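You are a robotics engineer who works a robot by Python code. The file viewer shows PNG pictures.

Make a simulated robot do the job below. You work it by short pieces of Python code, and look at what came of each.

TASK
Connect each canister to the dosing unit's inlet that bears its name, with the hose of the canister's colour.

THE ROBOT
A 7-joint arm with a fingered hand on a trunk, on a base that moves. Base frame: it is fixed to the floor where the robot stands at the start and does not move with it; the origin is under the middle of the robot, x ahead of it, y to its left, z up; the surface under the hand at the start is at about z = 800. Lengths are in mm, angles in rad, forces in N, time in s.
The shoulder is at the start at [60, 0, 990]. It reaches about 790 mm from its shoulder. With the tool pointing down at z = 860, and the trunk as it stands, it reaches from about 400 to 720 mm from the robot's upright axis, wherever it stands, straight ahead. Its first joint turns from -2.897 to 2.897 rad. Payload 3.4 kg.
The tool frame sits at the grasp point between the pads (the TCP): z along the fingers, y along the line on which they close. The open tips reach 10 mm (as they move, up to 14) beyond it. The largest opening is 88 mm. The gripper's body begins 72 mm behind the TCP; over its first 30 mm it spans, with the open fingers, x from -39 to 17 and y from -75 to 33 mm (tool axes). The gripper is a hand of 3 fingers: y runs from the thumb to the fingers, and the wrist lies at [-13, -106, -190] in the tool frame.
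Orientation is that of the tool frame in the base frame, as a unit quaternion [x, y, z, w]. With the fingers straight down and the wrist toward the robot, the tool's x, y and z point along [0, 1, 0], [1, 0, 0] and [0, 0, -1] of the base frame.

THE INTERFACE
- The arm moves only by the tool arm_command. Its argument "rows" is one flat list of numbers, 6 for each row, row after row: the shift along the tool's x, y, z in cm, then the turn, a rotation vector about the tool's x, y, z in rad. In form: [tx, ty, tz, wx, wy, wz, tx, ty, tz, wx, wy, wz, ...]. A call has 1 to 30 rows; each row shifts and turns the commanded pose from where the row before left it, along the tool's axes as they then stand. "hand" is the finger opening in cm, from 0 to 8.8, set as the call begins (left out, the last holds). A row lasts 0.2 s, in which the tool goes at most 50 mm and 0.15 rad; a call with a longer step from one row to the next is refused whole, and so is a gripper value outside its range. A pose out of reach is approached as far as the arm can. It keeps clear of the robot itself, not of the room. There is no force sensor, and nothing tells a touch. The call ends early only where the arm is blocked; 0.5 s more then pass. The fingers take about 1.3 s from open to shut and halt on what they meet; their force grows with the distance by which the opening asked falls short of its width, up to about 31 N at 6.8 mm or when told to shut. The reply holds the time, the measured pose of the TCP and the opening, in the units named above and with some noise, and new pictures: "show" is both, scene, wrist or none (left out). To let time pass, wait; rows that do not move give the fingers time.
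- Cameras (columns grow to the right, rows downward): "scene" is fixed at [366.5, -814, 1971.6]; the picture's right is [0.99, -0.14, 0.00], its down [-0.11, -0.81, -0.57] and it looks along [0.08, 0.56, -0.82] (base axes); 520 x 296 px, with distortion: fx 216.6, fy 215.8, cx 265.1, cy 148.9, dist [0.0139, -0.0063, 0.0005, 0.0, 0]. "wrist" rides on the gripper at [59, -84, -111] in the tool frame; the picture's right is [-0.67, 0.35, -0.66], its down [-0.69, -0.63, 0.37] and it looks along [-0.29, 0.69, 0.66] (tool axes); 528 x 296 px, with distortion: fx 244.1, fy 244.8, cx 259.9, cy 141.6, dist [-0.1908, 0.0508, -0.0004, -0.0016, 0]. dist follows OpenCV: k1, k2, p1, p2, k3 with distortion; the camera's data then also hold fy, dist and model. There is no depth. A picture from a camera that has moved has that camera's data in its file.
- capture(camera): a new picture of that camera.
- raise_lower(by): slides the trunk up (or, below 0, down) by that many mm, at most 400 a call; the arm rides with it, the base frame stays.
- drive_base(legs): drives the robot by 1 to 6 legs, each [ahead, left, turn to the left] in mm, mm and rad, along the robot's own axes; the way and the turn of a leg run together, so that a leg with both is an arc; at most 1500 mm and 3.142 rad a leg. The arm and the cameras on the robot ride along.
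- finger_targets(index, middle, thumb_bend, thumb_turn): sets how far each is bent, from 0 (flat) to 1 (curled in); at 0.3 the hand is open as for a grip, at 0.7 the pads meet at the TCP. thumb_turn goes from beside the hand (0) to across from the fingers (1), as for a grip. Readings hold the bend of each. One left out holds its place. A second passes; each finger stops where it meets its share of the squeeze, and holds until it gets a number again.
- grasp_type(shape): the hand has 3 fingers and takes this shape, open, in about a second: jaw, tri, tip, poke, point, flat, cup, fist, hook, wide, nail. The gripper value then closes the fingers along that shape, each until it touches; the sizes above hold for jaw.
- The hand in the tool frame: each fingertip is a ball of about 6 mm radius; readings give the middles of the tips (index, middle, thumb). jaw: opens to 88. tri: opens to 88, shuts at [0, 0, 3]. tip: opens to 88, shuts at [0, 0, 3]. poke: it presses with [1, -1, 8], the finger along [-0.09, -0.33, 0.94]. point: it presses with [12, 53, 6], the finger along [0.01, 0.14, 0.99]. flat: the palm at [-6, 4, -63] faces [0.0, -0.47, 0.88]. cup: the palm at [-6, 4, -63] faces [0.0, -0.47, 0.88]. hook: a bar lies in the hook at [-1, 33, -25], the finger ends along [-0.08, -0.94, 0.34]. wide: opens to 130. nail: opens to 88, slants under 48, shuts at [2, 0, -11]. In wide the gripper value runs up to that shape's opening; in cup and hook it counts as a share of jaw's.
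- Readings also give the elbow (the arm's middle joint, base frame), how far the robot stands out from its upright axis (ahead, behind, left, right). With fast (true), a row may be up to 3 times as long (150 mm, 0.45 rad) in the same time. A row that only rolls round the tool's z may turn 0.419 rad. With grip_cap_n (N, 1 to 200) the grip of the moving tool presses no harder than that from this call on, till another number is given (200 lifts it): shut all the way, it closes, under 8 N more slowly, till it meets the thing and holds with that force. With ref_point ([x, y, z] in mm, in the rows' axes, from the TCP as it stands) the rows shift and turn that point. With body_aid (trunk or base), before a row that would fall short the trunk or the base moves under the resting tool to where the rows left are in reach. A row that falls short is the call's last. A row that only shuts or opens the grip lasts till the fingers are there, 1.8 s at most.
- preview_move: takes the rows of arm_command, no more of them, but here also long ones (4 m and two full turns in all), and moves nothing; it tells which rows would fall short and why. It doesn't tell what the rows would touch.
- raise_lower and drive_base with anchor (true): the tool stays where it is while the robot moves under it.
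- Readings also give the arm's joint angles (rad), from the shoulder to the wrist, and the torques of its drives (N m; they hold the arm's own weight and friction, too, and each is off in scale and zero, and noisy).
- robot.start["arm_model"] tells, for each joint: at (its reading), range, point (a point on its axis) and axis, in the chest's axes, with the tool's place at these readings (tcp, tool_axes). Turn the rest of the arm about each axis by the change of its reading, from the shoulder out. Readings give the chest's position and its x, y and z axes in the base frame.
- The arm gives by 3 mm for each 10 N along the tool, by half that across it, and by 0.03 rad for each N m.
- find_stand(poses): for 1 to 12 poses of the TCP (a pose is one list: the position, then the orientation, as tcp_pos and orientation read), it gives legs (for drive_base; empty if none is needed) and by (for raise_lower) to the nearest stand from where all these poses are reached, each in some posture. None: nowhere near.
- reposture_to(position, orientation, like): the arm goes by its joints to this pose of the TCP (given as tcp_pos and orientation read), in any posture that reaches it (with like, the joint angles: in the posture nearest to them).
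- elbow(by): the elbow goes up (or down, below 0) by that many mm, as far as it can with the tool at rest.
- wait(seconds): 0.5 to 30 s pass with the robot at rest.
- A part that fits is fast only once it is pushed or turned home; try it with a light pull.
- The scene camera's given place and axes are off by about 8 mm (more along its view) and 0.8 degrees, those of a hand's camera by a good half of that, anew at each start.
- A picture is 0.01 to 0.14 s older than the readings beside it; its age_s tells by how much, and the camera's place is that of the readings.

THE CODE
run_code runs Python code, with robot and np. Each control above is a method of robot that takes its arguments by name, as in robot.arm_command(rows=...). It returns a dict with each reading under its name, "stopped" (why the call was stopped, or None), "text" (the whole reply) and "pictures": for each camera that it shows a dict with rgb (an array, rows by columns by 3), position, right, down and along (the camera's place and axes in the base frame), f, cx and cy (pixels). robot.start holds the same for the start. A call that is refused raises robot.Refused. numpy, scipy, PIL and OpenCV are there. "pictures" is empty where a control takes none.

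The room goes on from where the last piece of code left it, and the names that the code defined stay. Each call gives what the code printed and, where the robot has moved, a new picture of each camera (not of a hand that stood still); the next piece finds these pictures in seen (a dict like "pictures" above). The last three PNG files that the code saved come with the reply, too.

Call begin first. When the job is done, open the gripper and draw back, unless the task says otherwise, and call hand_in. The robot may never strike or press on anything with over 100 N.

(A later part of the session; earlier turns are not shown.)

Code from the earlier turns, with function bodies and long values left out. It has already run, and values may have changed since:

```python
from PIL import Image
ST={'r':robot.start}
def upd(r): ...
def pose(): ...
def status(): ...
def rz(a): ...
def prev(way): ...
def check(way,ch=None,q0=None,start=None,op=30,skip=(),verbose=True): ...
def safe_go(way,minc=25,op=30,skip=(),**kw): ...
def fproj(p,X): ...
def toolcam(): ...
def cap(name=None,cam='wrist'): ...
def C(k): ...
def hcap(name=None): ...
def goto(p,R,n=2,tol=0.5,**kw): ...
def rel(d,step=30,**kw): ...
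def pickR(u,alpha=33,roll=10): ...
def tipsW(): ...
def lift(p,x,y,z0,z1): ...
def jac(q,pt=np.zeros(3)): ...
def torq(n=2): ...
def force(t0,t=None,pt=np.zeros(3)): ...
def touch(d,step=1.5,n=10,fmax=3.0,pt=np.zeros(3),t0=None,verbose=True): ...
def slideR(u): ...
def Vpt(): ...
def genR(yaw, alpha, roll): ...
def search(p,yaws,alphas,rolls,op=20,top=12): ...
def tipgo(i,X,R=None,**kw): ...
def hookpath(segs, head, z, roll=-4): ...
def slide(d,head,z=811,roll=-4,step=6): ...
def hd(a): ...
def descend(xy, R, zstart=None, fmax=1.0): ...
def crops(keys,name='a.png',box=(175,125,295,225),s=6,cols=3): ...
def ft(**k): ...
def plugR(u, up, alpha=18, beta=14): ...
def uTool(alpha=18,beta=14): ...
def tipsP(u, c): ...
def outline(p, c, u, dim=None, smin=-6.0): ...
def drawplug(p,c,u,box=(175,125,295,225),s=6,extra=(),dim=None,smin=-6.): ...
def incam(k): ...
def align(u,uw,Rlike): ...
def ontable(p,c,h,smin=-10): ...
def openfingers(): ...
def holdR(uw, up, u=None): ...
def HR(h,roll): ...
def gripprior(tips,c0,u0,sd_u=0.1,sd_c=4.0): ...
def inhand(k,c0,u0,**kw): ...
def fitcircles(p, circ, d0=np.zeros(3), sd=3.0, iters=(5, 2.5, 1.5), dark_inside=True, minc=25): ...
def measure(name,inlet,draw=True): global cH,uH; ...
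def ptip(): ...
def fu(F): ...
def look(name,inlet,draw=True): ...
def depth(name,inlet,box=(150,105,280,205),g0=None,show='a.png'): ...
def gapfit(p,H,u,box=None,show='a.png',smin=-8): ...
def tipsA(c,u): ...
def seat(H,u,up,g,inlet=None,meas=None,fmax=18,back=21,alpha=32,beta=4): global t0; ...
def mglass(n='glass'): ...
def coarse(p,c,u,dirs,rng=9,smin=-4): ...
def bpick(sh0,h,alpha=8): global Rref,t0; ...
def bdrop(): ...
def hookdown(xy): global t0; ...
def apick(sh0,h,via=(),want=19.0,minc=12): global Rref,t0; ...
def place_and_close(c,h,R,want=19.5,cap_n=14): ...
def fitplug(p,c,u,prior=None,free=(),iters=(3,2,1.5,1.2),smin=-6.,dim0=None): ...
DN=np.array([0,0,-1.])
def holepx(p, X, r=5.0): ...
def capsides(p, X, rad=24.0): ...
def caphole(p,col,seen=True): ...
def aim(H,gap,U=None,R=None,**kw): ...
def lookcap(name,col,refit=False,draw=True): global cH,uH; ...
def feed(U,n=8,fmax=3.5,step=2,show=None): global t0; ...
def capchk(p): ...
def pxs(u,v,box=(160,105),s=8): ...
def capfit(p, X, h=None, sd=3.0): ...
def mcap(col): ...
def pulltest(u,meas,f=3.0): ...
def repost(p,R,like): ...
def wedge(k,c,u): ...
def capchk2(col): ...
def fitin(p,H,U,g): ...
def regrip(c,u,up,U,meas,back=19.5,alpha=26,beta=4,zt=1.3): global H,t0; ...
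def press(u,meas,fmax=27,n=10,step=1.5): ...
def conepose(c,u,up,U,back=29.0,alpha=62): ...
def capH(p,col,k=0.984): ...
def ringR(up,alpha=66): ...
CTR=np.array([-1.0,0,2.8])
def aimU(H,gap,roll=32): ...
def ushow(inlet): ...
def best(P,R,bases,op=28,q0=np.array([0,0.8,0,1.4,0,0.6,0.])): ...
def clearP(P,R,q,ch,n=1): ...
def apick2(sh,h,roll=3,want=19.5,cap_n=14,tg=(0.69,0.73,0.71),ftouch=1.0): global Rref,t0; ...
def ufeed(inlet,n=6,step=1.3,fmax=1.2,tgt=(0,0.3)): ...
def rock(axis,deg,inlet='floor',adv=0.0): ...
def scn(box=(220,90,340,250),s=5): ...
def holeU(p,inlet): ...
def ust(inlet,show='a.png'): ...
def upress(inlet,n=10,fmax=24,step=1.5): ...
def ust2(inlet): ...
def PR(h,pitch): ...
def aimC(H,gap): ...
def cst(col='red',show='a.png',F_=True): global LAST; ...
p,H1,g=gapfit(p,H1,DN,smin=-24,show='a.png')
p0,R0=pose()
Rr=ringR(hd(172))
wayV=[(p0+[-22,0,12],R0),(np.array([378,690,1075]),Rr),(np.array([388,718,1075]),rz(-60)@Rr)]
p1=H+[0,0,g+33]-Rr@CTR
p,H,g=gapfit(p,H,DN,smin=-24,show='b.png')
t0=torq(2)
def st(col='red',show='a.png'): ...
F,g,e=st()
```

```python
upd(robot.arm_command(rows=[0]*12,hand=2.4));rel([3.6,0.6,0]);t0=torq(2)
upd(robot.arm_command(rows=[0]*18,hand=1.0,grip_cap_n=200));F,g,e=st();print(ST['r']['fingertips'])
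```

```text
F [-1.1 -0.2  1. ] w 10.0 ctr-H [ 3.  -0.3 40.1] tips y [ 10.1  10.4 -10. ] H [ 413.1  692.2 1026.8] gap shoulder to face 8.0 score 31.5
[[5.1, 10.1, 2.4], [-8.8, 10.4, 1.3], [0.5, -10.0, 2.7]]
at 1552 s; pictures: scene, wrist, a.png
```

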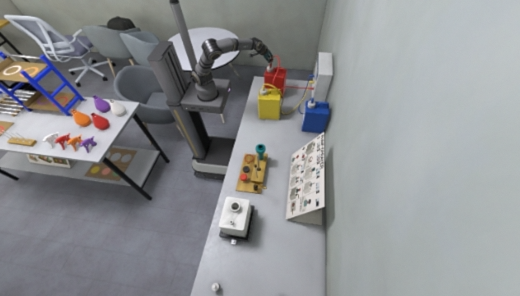

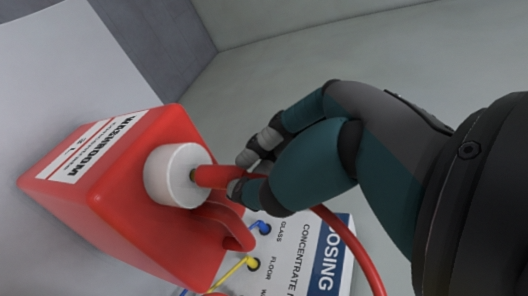

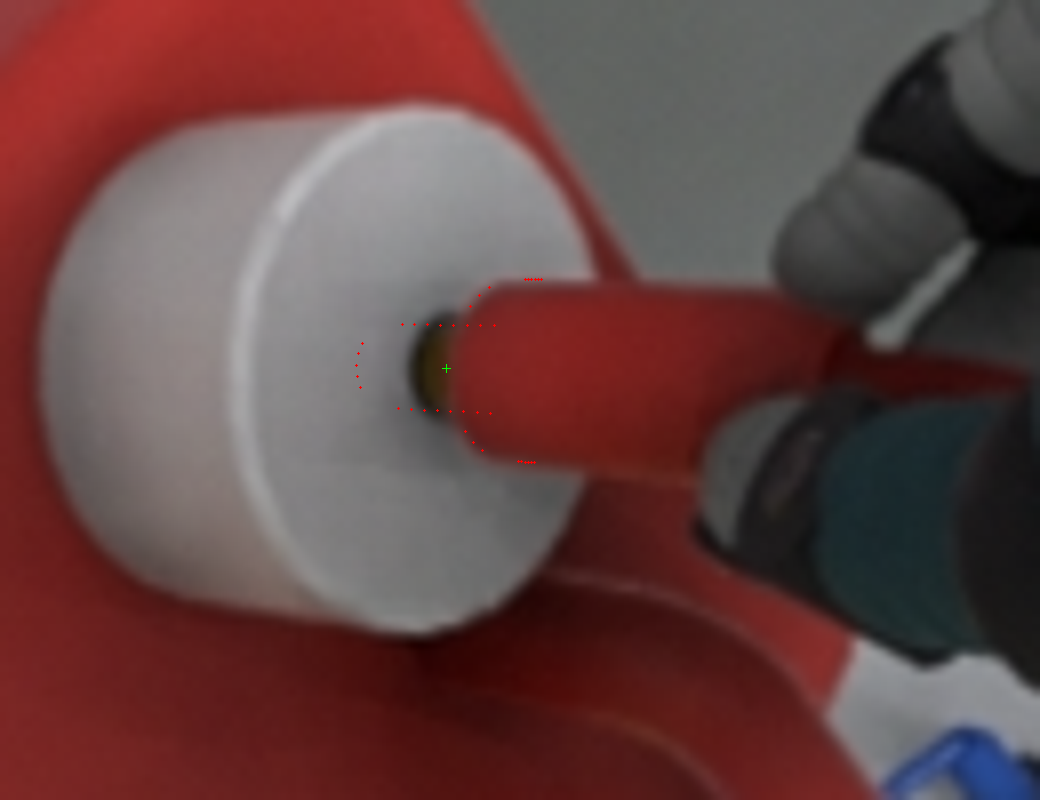

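```python
upd(robot.arm_command(rows=[0]*12,hand=3.4));p0,R0=pose();cap('rk3')
r=safe_go([(p0+[-30,0,8],R0)],op=34,minc=5,step=10);cap('rk4')
r=safe_go([(np.array([388,700,1080]),rz(-30)@Rr),(np.array([400,722,1074]),rz(-68)@Rr)],op=34,minc=10,step=10,astep=0.08);status();cap('rk5')
ims=[]
for k in ['rk3','rk5']:
    p=C(k);Hh=capH(p,'red',0.986);print(k,Hh.round(1),p['position'].round(0));cc,uu=fitin(p,Hh,DN,7.4)
    uv=fproj(p,Hh)[0].astype(int);ims.append(drawplug(p,Hh+[0,0,7.4],DN,smin=-24,box=(uv[0]-30,uv[1]-40,uv[0]+80,uv[1]+50),extra=[Hh,Hh+[0,0,41]],s=7))
Image.fromarray(np.hstack(ims)).save('a.png')
```

```text
t 1558.5 tcpT [ 399.2  723.5 1074.2] x [-0.221  0.889 -0.4  ] y [0.97  0.242 0.002] z [ 0.098 -0.388 -0.916] w 33.5 
 q [-0.253, 0.476, 0.803, 1.6, -1.164, 1.18, 1.047] base [-50.213 433.309   0.002] chestz 1110.7 elbow [ 138.  492. 1330.]
rk3 [ 414.4  692.4 1026.4] [ 313.  621. 1149.]
plug [0.1 0.  7.8] [-0.015 -0.005 -1.   ] 0.19
rk5 [ 412.4  693.4 1028.9] [ 293.  792. 1155.]
plug [0.2 0.5 7.2] [-0.025 -0.058 -0.998] 0.21
at 1559 s; pictures: scene, wrist, a.png
```

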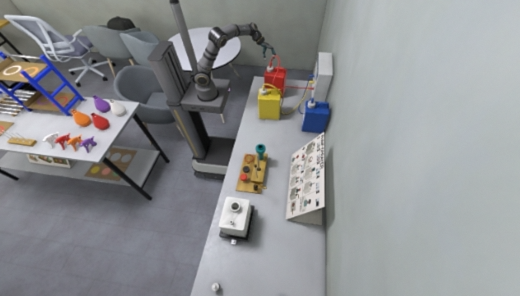

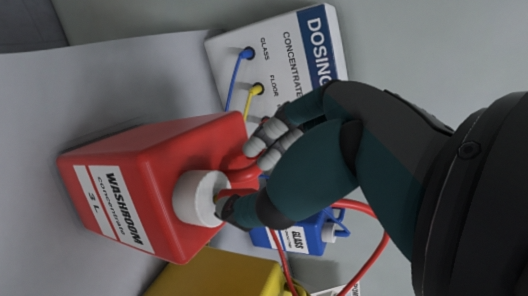

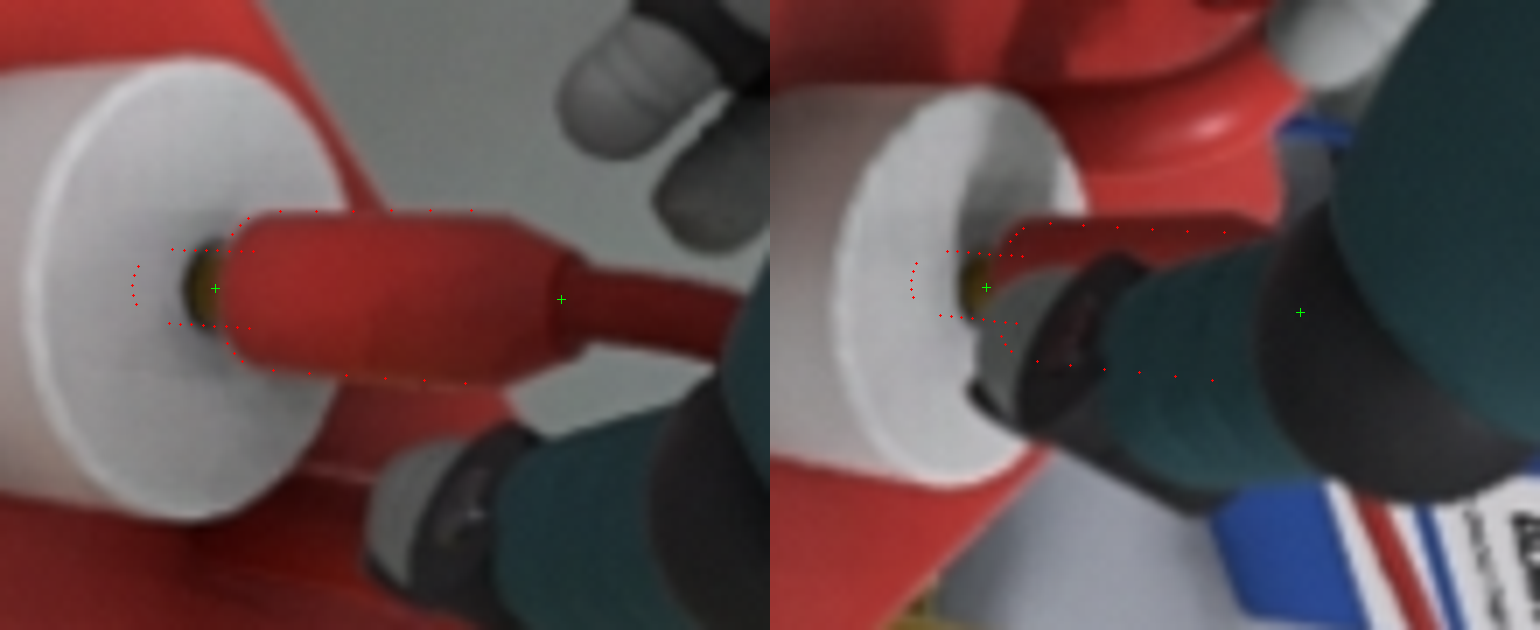

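```python
R2=ringR(hd(108));Ht=np.array([413.8,692.3,1027.0]);p1=Ht+[2.0,1.2,7.4+33]-R2@CTR
r=safe_go([(p1+hd(108)*10+[0,0,3],R2),(p1,R2)],op=34,minc=3,step=6,astep=0.07)
p=cap('rk6');H=capH(p,'red',0.99);e=p['tcp'][0]+p['tcp'][1]@CTR-H;print('H',H.round(1),'ctr-H',e.round(1))
d=np.array([2.0,1.2,40.4])-e
if np.linalg.norm(d)>1: rel(d)
t0=torq(2)
def st(col='red',show='a.png'):
    p=cap('s');Hh=capH(p,col,0.99);p0,R0=p['tcp'];F=force(t0,torq(1))
    print('F',F.round(1),'w',ST['r']['width'],'ctr-H',(p0+R0@CTR-Hh).round(1),'tips y',np.array(ST['r']['fingertips'])[:,1],'H',Hh.round(1),end=' ');_,_,g=gapfit(p,Hh,DN,smin=-3,show=show);return F,g,p0+R0@CTR-Hh
upd(robot.arm_command(rows=[0]*18,hand=1.0,grip_cap_n=200));F,g,e=st()
```

```text
H [ 413.7  691.2 1026.5] ctr-H [ 0.7  2.2 40.1]
F [0.1 0.2 2. ] w 9.4 ctr-H [ 1.8  0.6 41.1] tips y [  9.6   9.  -10.6] H [ 412.8  692.  1026.6] gap shoulder to face 8.4 score 29.8
at 1565 s; pictures: scene, wrist, a.png
```

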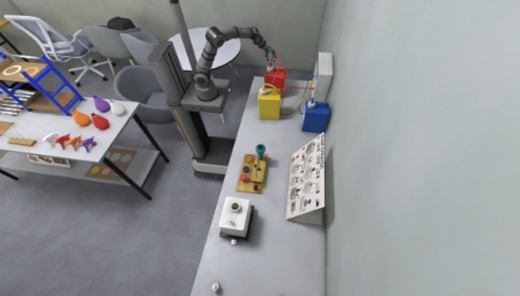

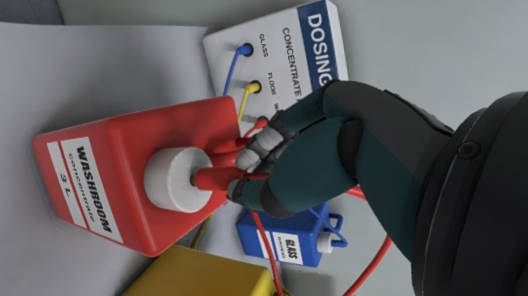

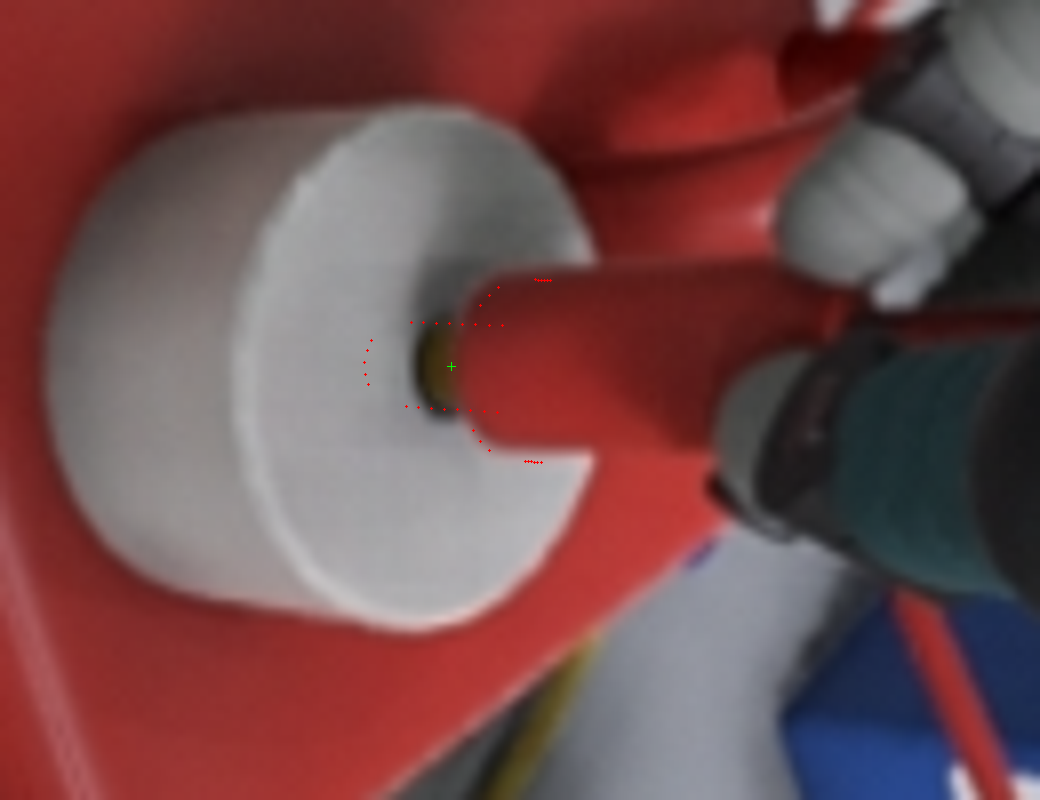

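```python
rel([-e[0]-0.4,-e[1]-0.4,-1],step=3);F,g,e=st()
for i in range(5):
    lat=np.array([F[0],F[1],0])
    rel(DN*1.5+np.clip(lat*0.3,-1,1)+np.clip([-e[0]*0.25,-e[1]*0.25,0],-.5,.5));F,g,e=st()
    if F[2]>5.5 or np.linalg.norm(F[:2])>2.5 or e[2]-g<31: break
```

```text
F [1.3 0.3 1.7] w 7.9 ctr-H [-0.1 -0.4 40.4] tips y [  9.6  10.3 -11.7] H [ 414.6  691.4 1026.2] gap shoulder to face 7.4 score 32.5
F [0.2 0.3 3.9] w 7.4 ctr-H [-0.2  0.1 39.7] tips y [  9.6  10.3 -11.7] H [ 415.1  692.4 1026.4] gap shoulder to face 7.2 score 33.4
F [0.2 0.4 5. ] w 7.4 ctr-H [ 0.  -0.  38.8] tips y [  9.6  10.3 -11.7] H [ 412.7  691.3 1027.1] gap shoulder to face 7.2 score 32.2
F [-0.2  0.4  5.5] w 7.5 ctr-H [ 0.3  0.6 38.1] tips y [  9.6  10.3 -11.7] H [ 413.1  691.  1025.4] gap shoulder to face 7.4 score 31.7
at 1569 s; pictures: scene, wrist, a.png
```

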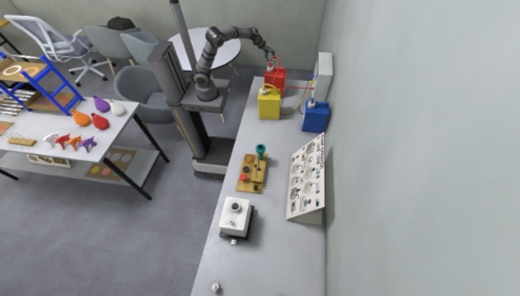

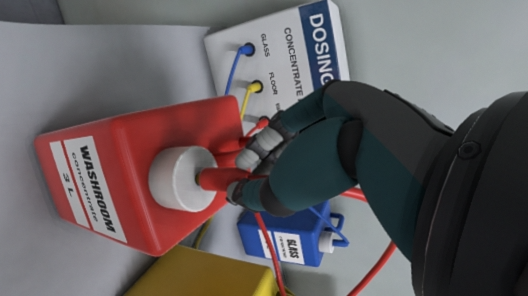

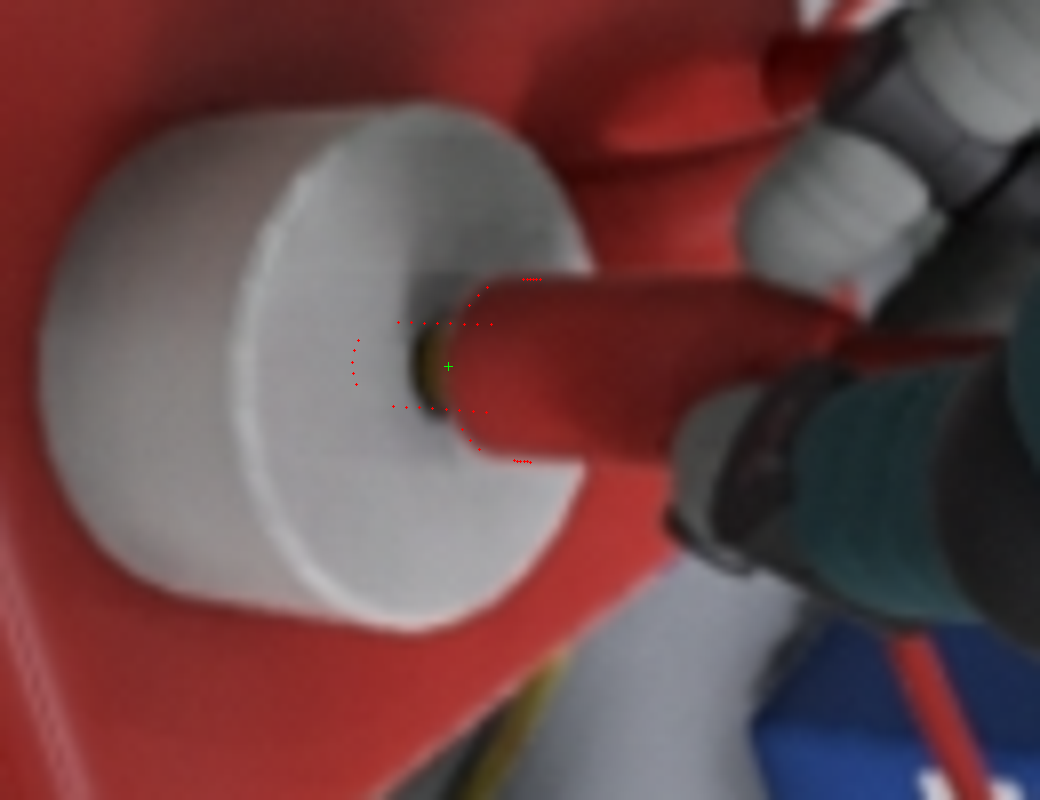

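```python
ft(index=0.69,middle=0.70,thumb_bend=0.74);F,g,e=st()
for i in range(3):
    if np.linalg.norm(F[:2])<1.2: break
    rel(np.clip(np.r_[F[:2],0]*0.5,-1.5,1.5));F,g,e=st()
fm=0
if np.linalg.norm(F[:2])<2:
  for i in range(12):
    lat=np.array([F[0],F[1],0])
    rel(DN*1.6+np.clip(lat*0.3,-1,1));F,g,e=st()
    if F[2]>26 or np.linalg.norm(F[:2])>3.2 or g<1.2 or F[2]<fm-2.0 or e[2]-g<24: break
    fm=max(fm,F[2])
```

```text
{'index': 0.69, 'middle': 0.7, 'thumb_bend': 0.74} -> [0.65, 0.68, 0.69, 1.0] [[5.0, 8.7, 4.3], [-9.7, 6.7, 4.8], [0.3, -10.3, 2.6]] 3.8
F [0.7 1.1 8. ] w 3.8 ctr-H [ 0.6  1.2 38.5] tips y [  8.7   5.7 -10.3] H [ 413.5  692.  1026.4] gap shoulder to face 7.0 score 31.8
F [0.7 1.2 7.6] w 3.8 ctr-H [ 0.5  1.1 38.5] tips y [  8.7   5.7 -10.3] H [ 413.5  692.  1026.2] gap shoulder to face 6.4 score 35.1
F [-0.4  1.2  7.8] w 3.8 ctr-H [ 0.6  1.1 38.4] tips y [  8.7   5.7 -10.3] H [ 413.6  692.1 1026.3] gap shoulder to face 6.4 score 30.5
F [-0.4  0.5  7.5] w 3.8 ctr-H [ 1.1  1.5 38.3] tips y [  8.7   5.7 -10.3] H [ 413.6  692.5 1026.6] gap shoulder to face 6.4 score 34.7
F [-1.9  1.   7.6] w 3.7 ctr-H [ 1.1  1.9 38.4] tips y [  8.7   9.3 -10.1] H [ 413.7  692.6 1026.3] gap shoulder to face 6.4 score 30.1
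F [1.2 0.1 9.9] w 3.5 ctr-H [ 0.5  2.8 37.5] tips y [ 8.7  6.5 -9.9] H [ 413.8  691.7 1027. ] gap shoulder to face 5.6 score 34.1
F [ 2.3  0.  11.9] w 3.7 ctr-H [ 0.3  3.  36.2] tips y [ 8.7  6.5 -9.9] H [ 414.2  691.9 1026.9] gap shoulder to face 4.8 score 32.2
F [ 0.5  0.3 13.1] w 3.6 ctr-H [ 0.9  3.  36. ] tips y [ 6.4  6.5 -9.9] H [ 414.3  690.9 1026.3] gap shoulder to face 4.4 score 32.4
F [-0.2 -0.4 10.8] w 3.8 ctr-H [ 0.9  3.3 34.1] tips y [ 6.4  6.5 -9.9] H [ 412.6  690.8 1026.2] gap shoulder to face 2.4 score 30.2
at 1579 s; pictures: scene, wrist, a.png
```

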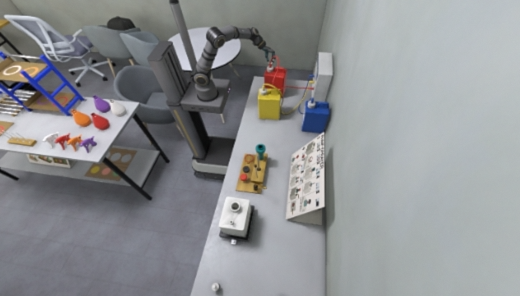

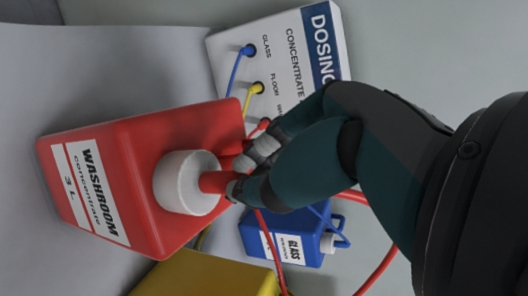

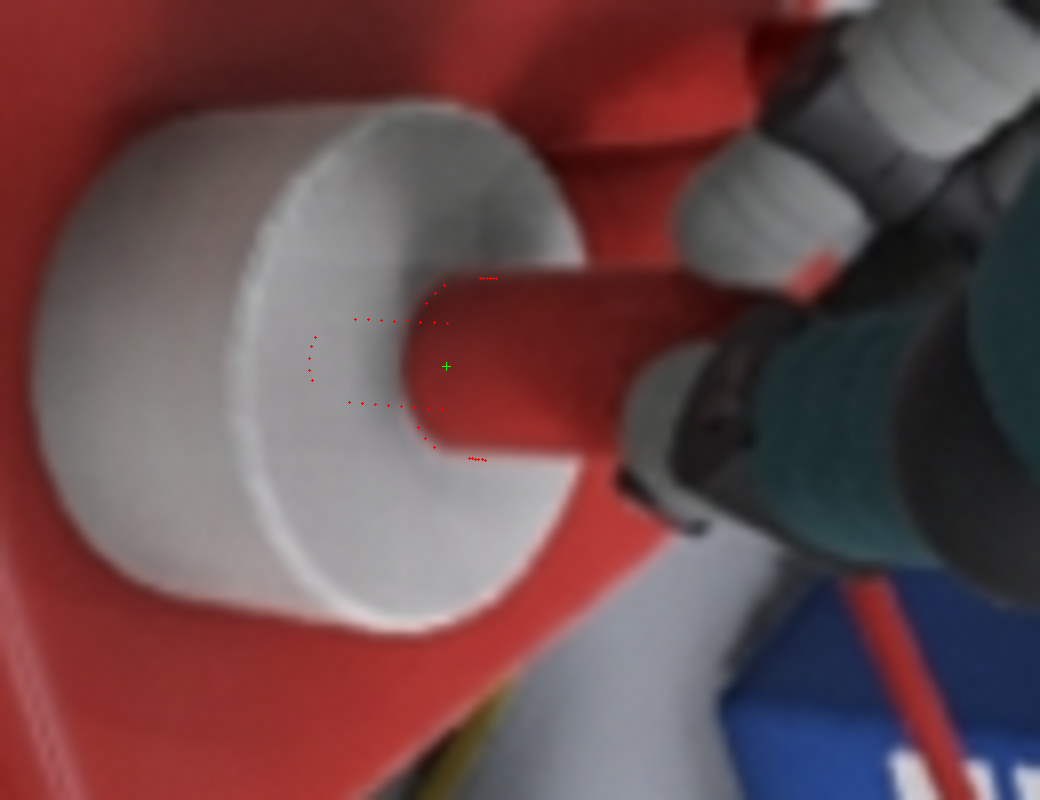

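```python
F,g,e=st()
rel(DN*1.6+np.clip(np.r_[F[:2],0]*0.3,-1,1));F,g,e=st()
print(F,g,e)
```

```text
F [-0.  -0.2 10.1] w 3.7 ctr-H [ 0.8  3.3 33.7] tips y [ 6.4  6.5 -9.9] H [ 412.6  690.9 1026.2] gap shoulder to face 2.0 score 30.7
F [ 0.5  0.2 12.8] w 3.3 ctr-H [ 0.8  3.1 32.3] tips y [ 6.4  6.5 -9.9] H [ 413.4  691.5 1025.5] gap shoulder to face 1.2 score 29.4
[ 0.517  0.168 12.796] 1.1999999999999993 [ 0.832  3.081 32.348]
at 1581 s; pictures: scene, wrist, a.png
```

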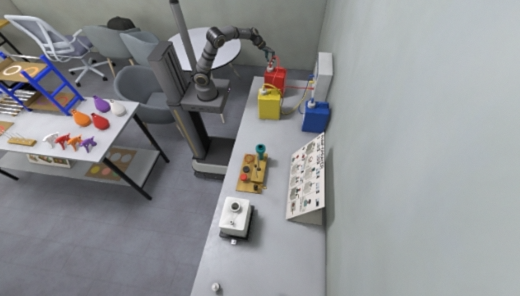

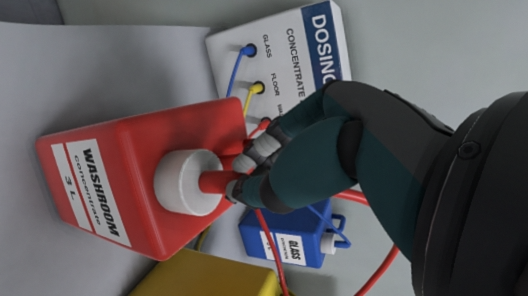

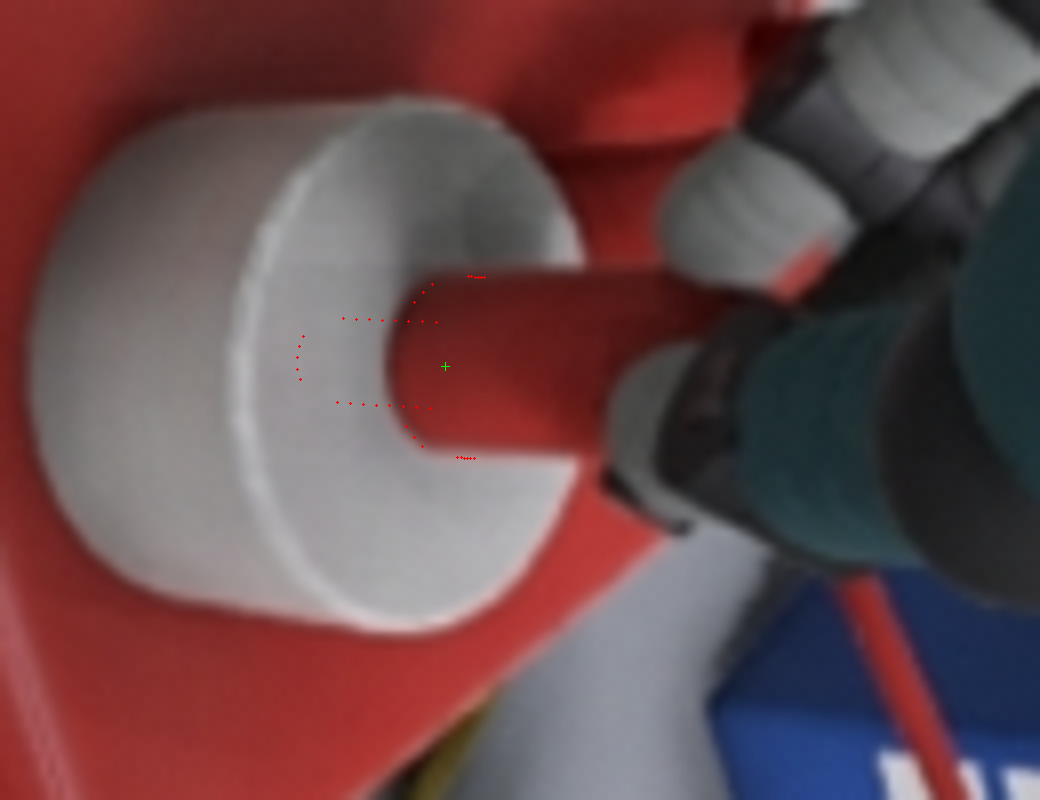

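```python
rel(DN*1.3+np.clip(np.r_[F[:2],0]*0.3,-1,1));F,g,e=st()
print(F,g,e)
```

```text
F [-3.5  1.2 13.3] w 3.6 ctr-H [ 1.   3.1 32.1] tips y [ 6.4  9.4 -9.3] H [ 413.2  692.2 1027.4] gap shoulder to face 0.6 score 29.2
[-3.497  1.207 13.324] 0.5999999999999996 [ 0.958  3.077 32.078]
at 1582 s; pictures: scene, wrist, a.png
```

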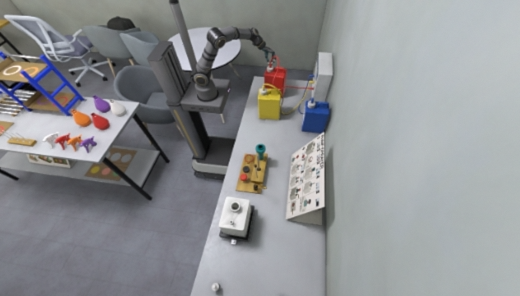

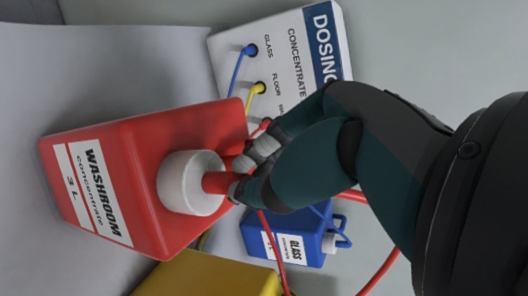

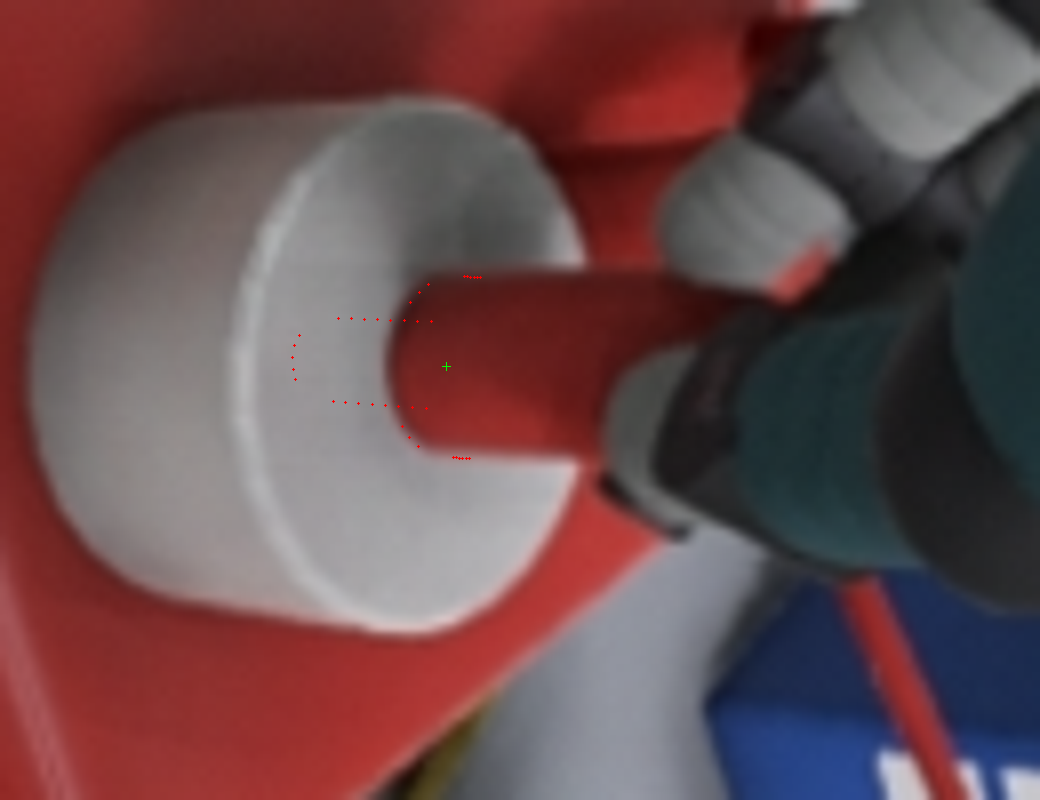

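```python
rel([-0.5,0.2,3]);F,g,e=st()
for i in range(4):
    if F[2]<-1.8: break
    rel(np.r_[np.clip(F[:2]*0.3,-1,1),1.3]);F,g,e=st()
```

```text
F [-0.3  0.8  9.3] w 3.3 ctr-H [ 0.8  3.3 31.4] tips y [  6.2   5.9 -11.4] H [ 413.2  691.7 1027. ] gap shoulder to face 0.4 score 32.9
F [-0.8  1.1  8. ] w 3.2 ctr-H [ 0.4  3.3 31.6] tips y [  6.2   5.9 -11.4] H [ 413.5  691.6 1026.8] gap shoulder to face 0.4 score 31.0
F [-1.1  1.3  5.9] w 3.2 ctr-H [ 0.4  3.3 31.8] tips y [  6.2   5.9 -11.4] H [ 412.8  690.8 1027.6] gap shoulder to face 0.4 score 30.6
F [-1.2  0.2  3.8] w 3.0 ctr-H [ 0.6  3.1 32. ] tips y [  6.2   5.9 -11.4] H [ 413.2  691.6 1027.5] gap shoulder to face 0.6 score 30.4
F [-0.4 -0.2 -0.4] w 2.4 ctr-H [ 0.3  3.2 32.4] tips y [  6.2   5.9 -10.4] H [ 413.3  691.5 1027.3] gap shoulder to face 0.6 score 30.5
at 1587 s; pictures: scene, wrist, a.png
```

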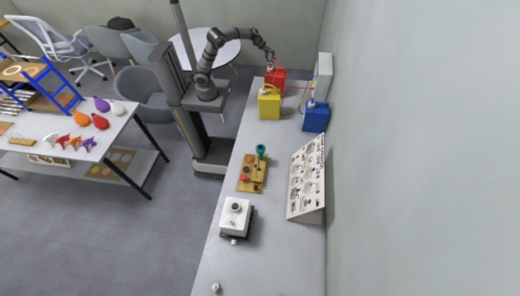

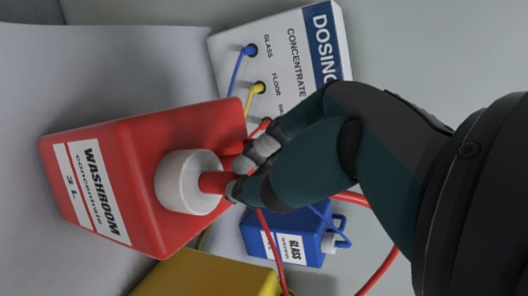

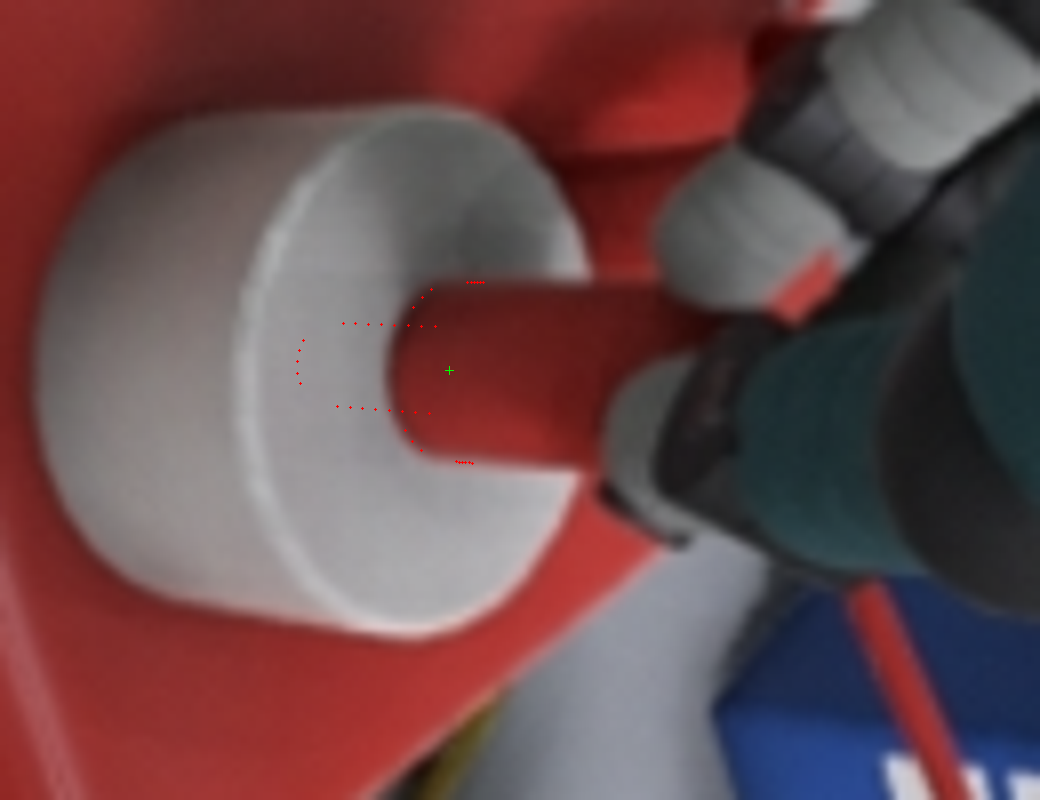

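```python
for i in range(3):
    if F[2]<-1.8: break
    rel(np.r_[np.clip(F[:2]*0.3,-1,1),1.2]);F,g,e=st()
```

```text
F [-2.6  0.4 -0.3] w 0.9 ctr-H [ 0.3  3.3 33. ] tips y [ 5.8  7.4 -9.7] H [ 413.   692.9 1026.2] gap shoulder to face 0.4 score 29.3
F [-2.1  2.1  0.7] w 0.0 ctr-H [-0.4  4.4 34.8] tips y [ 3.9  7.8 -6.4] H [ 413.4  691.1 1025.9] gap shoulder to face 0.6 score 31.4
F [-0.7  1.3 -0.4] w 0.0 ctr-H [-0.7  4.5 35.4] tips y [ 3.7  7.8 -5.8] H [ 413.5  690.7 1026.2] gap shoulder to face 0.8 score 30.6
at 1590 s; pictures: scene, wrist, a.png
```

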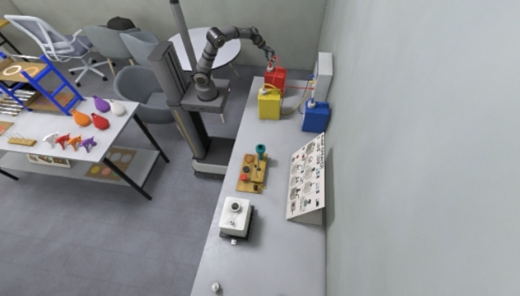

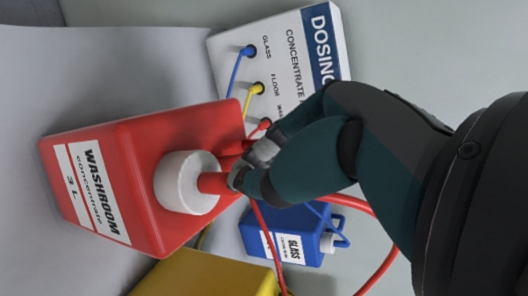

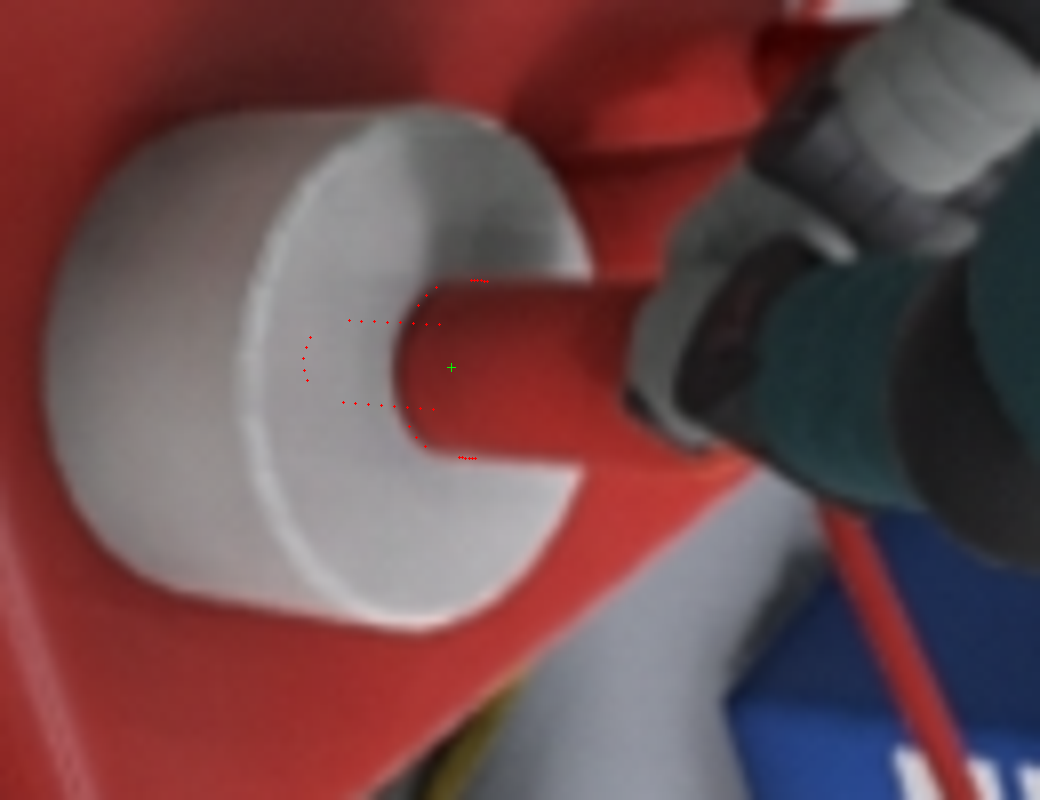

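```python
import inspect
upd(robot.arm_command(rows=[0]*18,hand=3.6,grip_cap_n=200))
print(pose())
F,g,e=st()
```

```text
(array([ 411.776,  696.868, 1065.   ]), array([[-0.285,  0.95 ,  0.124],
       [ 0.867,  0.311, -0.39 ],
       [-0.409, -0.003, -0.912]]))
F [-0.  -0.  -0.2] w 36.5 ctr-H [-1.3  3.7 35.9] tips y [ 24.   24.6 -25.8] H [ 413.6  691.2 1026.8] gap shoulder to face 0.8 score 29.2
at 1592 s; pictures: scene, wrist, a.png
```

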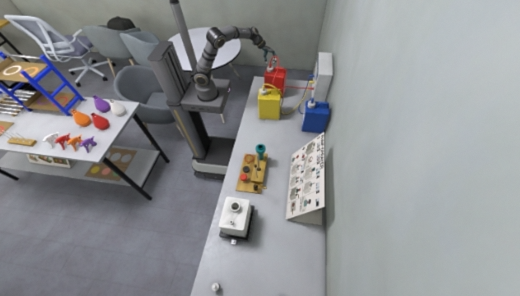

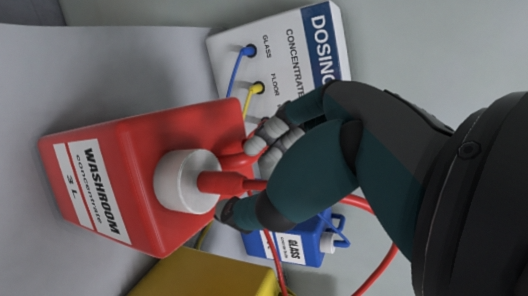

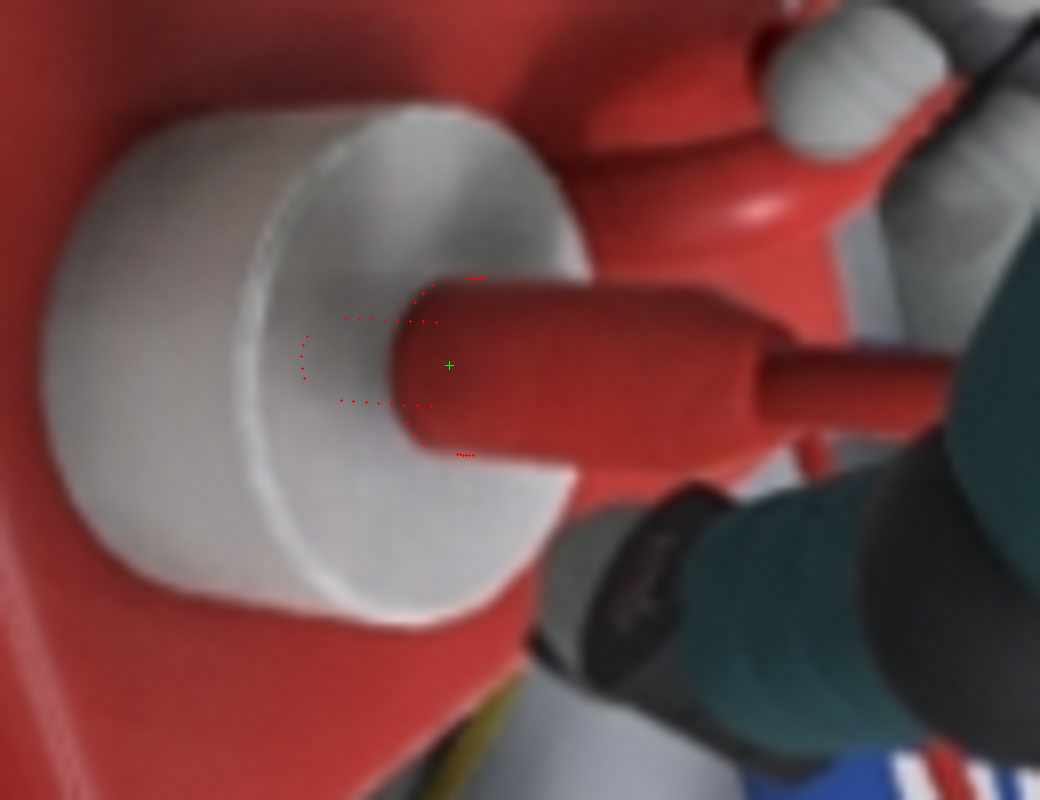

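```python
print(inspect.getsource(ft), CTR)
upd(robot.arm_command(rows=[0]*12,hand=3.0))
t0=torq()
rel([1.3,-1.0,-9]);F,g,e=st()
if np.linalg.norm(F)<2:
    rel([0,0,-8]);F,g,e=st()
```

```text
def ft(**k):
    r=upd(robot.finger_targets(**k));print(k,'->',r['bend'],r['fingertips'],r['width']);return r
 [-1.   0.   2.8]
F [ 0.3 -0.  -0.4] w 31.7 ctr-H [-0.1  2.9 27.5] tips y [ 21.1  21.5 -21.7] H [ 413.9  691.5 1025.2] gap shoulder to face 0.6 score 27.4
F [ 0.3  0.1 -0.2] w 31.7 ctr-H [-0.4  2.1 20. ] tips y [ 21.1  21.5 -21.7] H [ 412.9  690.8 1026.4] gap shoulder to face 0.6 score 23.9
at 1596 s; pictures: scene, wrist, a.png
```

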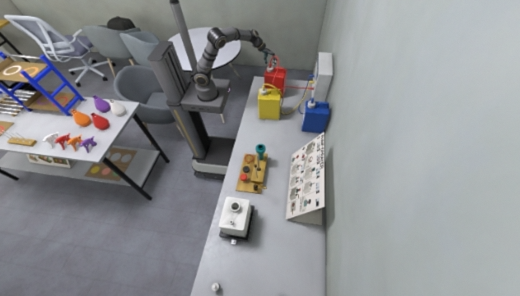

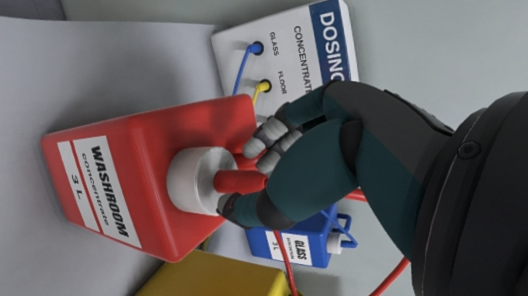

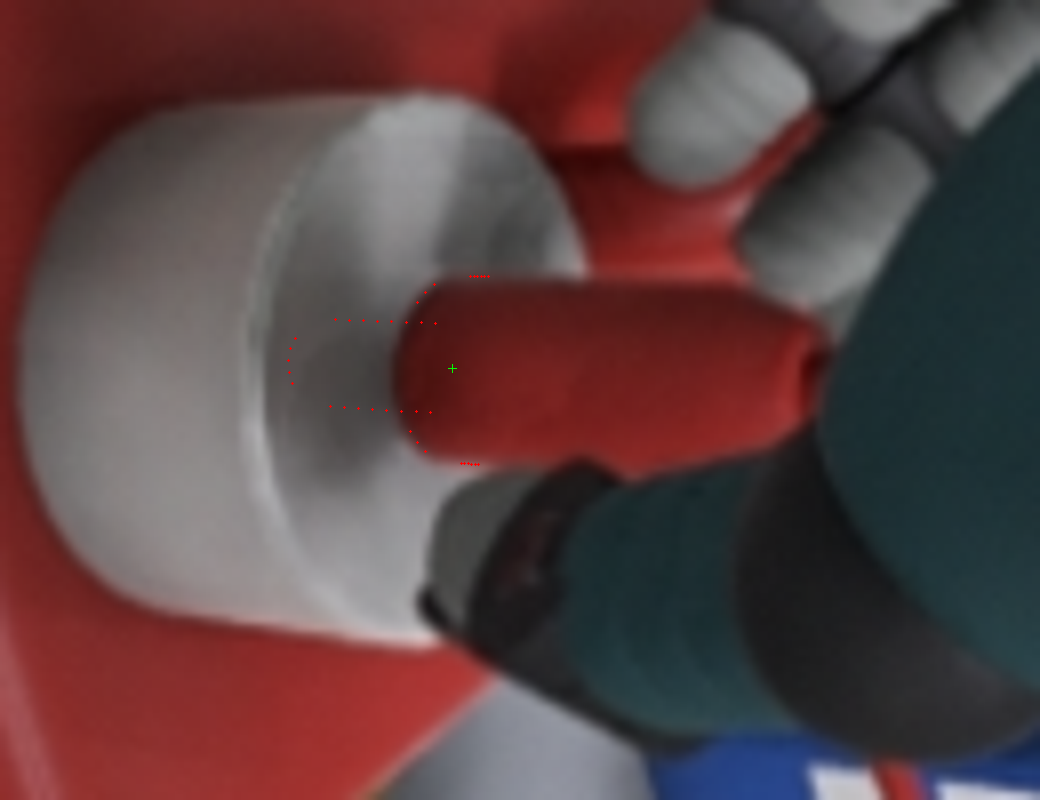

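```python
rel([0.3,0,-3]);t0=torq()
upd(robot.arm_command(rows=[0]*12,hand=0,grip_cap_n=18))
F,g,e=st()
```

```text
F [-0.6  1.2  0.1] w 8.6 ctr-H [ 0.2  2.5 16.4] tips y [  5.9   9.5 -12.2] H [ 413.8  691.8 1026.5] gap shoulder to face 0.4 score 21.2
at 1600 s; pictures: scene, wrist, a.png
```

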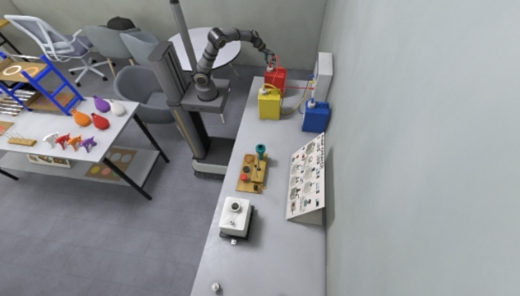

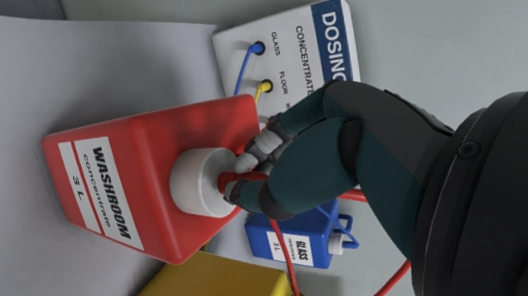

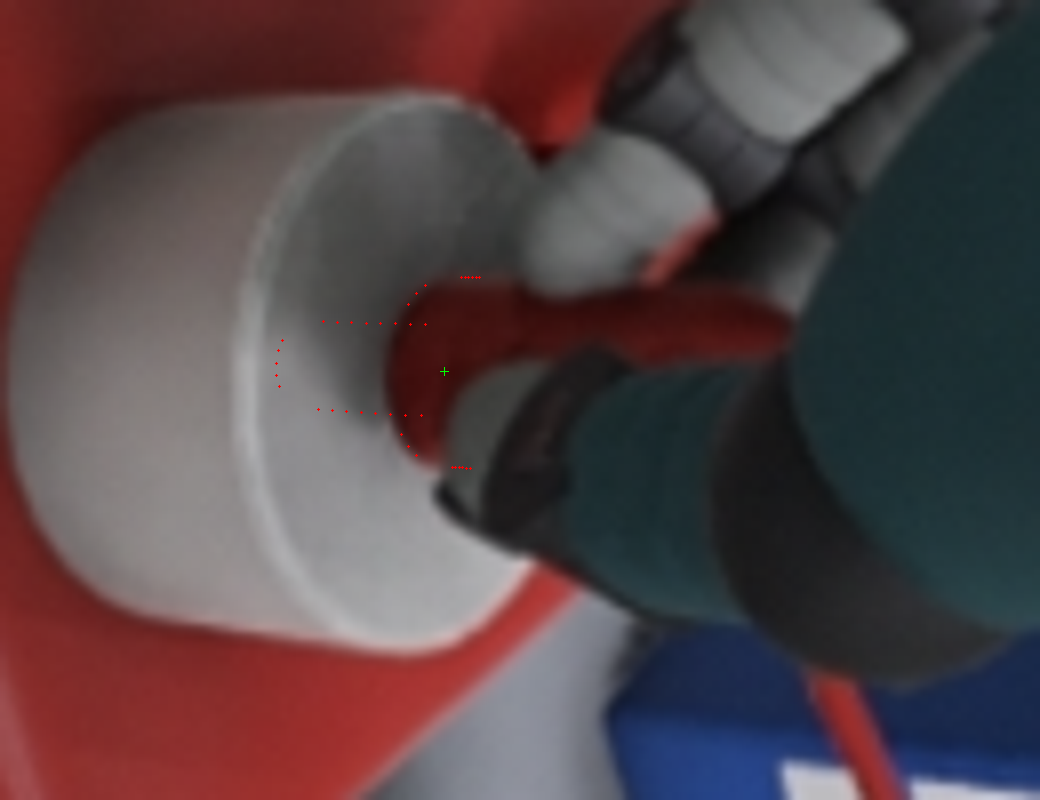

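```python
for i in range(5):
    if F[2]<-3.5: break
    rel(np.r_[np.clip(F[:2]*0.2,-.6,.6),1.0]);F,g,e=st()
```

```text
F [-0.4  1.  -1. ] w 7.7 ctr-H [-0.1  2.9 16.8] tips y [  5.4   8.7 -12.2] H [ 413.9  691.8 1026.3] gap shoulder to face 0.6 score 20.1
F [-2.8 -0.2 -3.9] w 8.1 ctr-H [ 0.3  3.4 16.9] tips y [  4.9   8.4 -12. ] H [ 413.4  692.7 1026.5] gap shoulder to face 0.6 score 22.4
at 1603 s; pictures: scene, wrist, a.png
```

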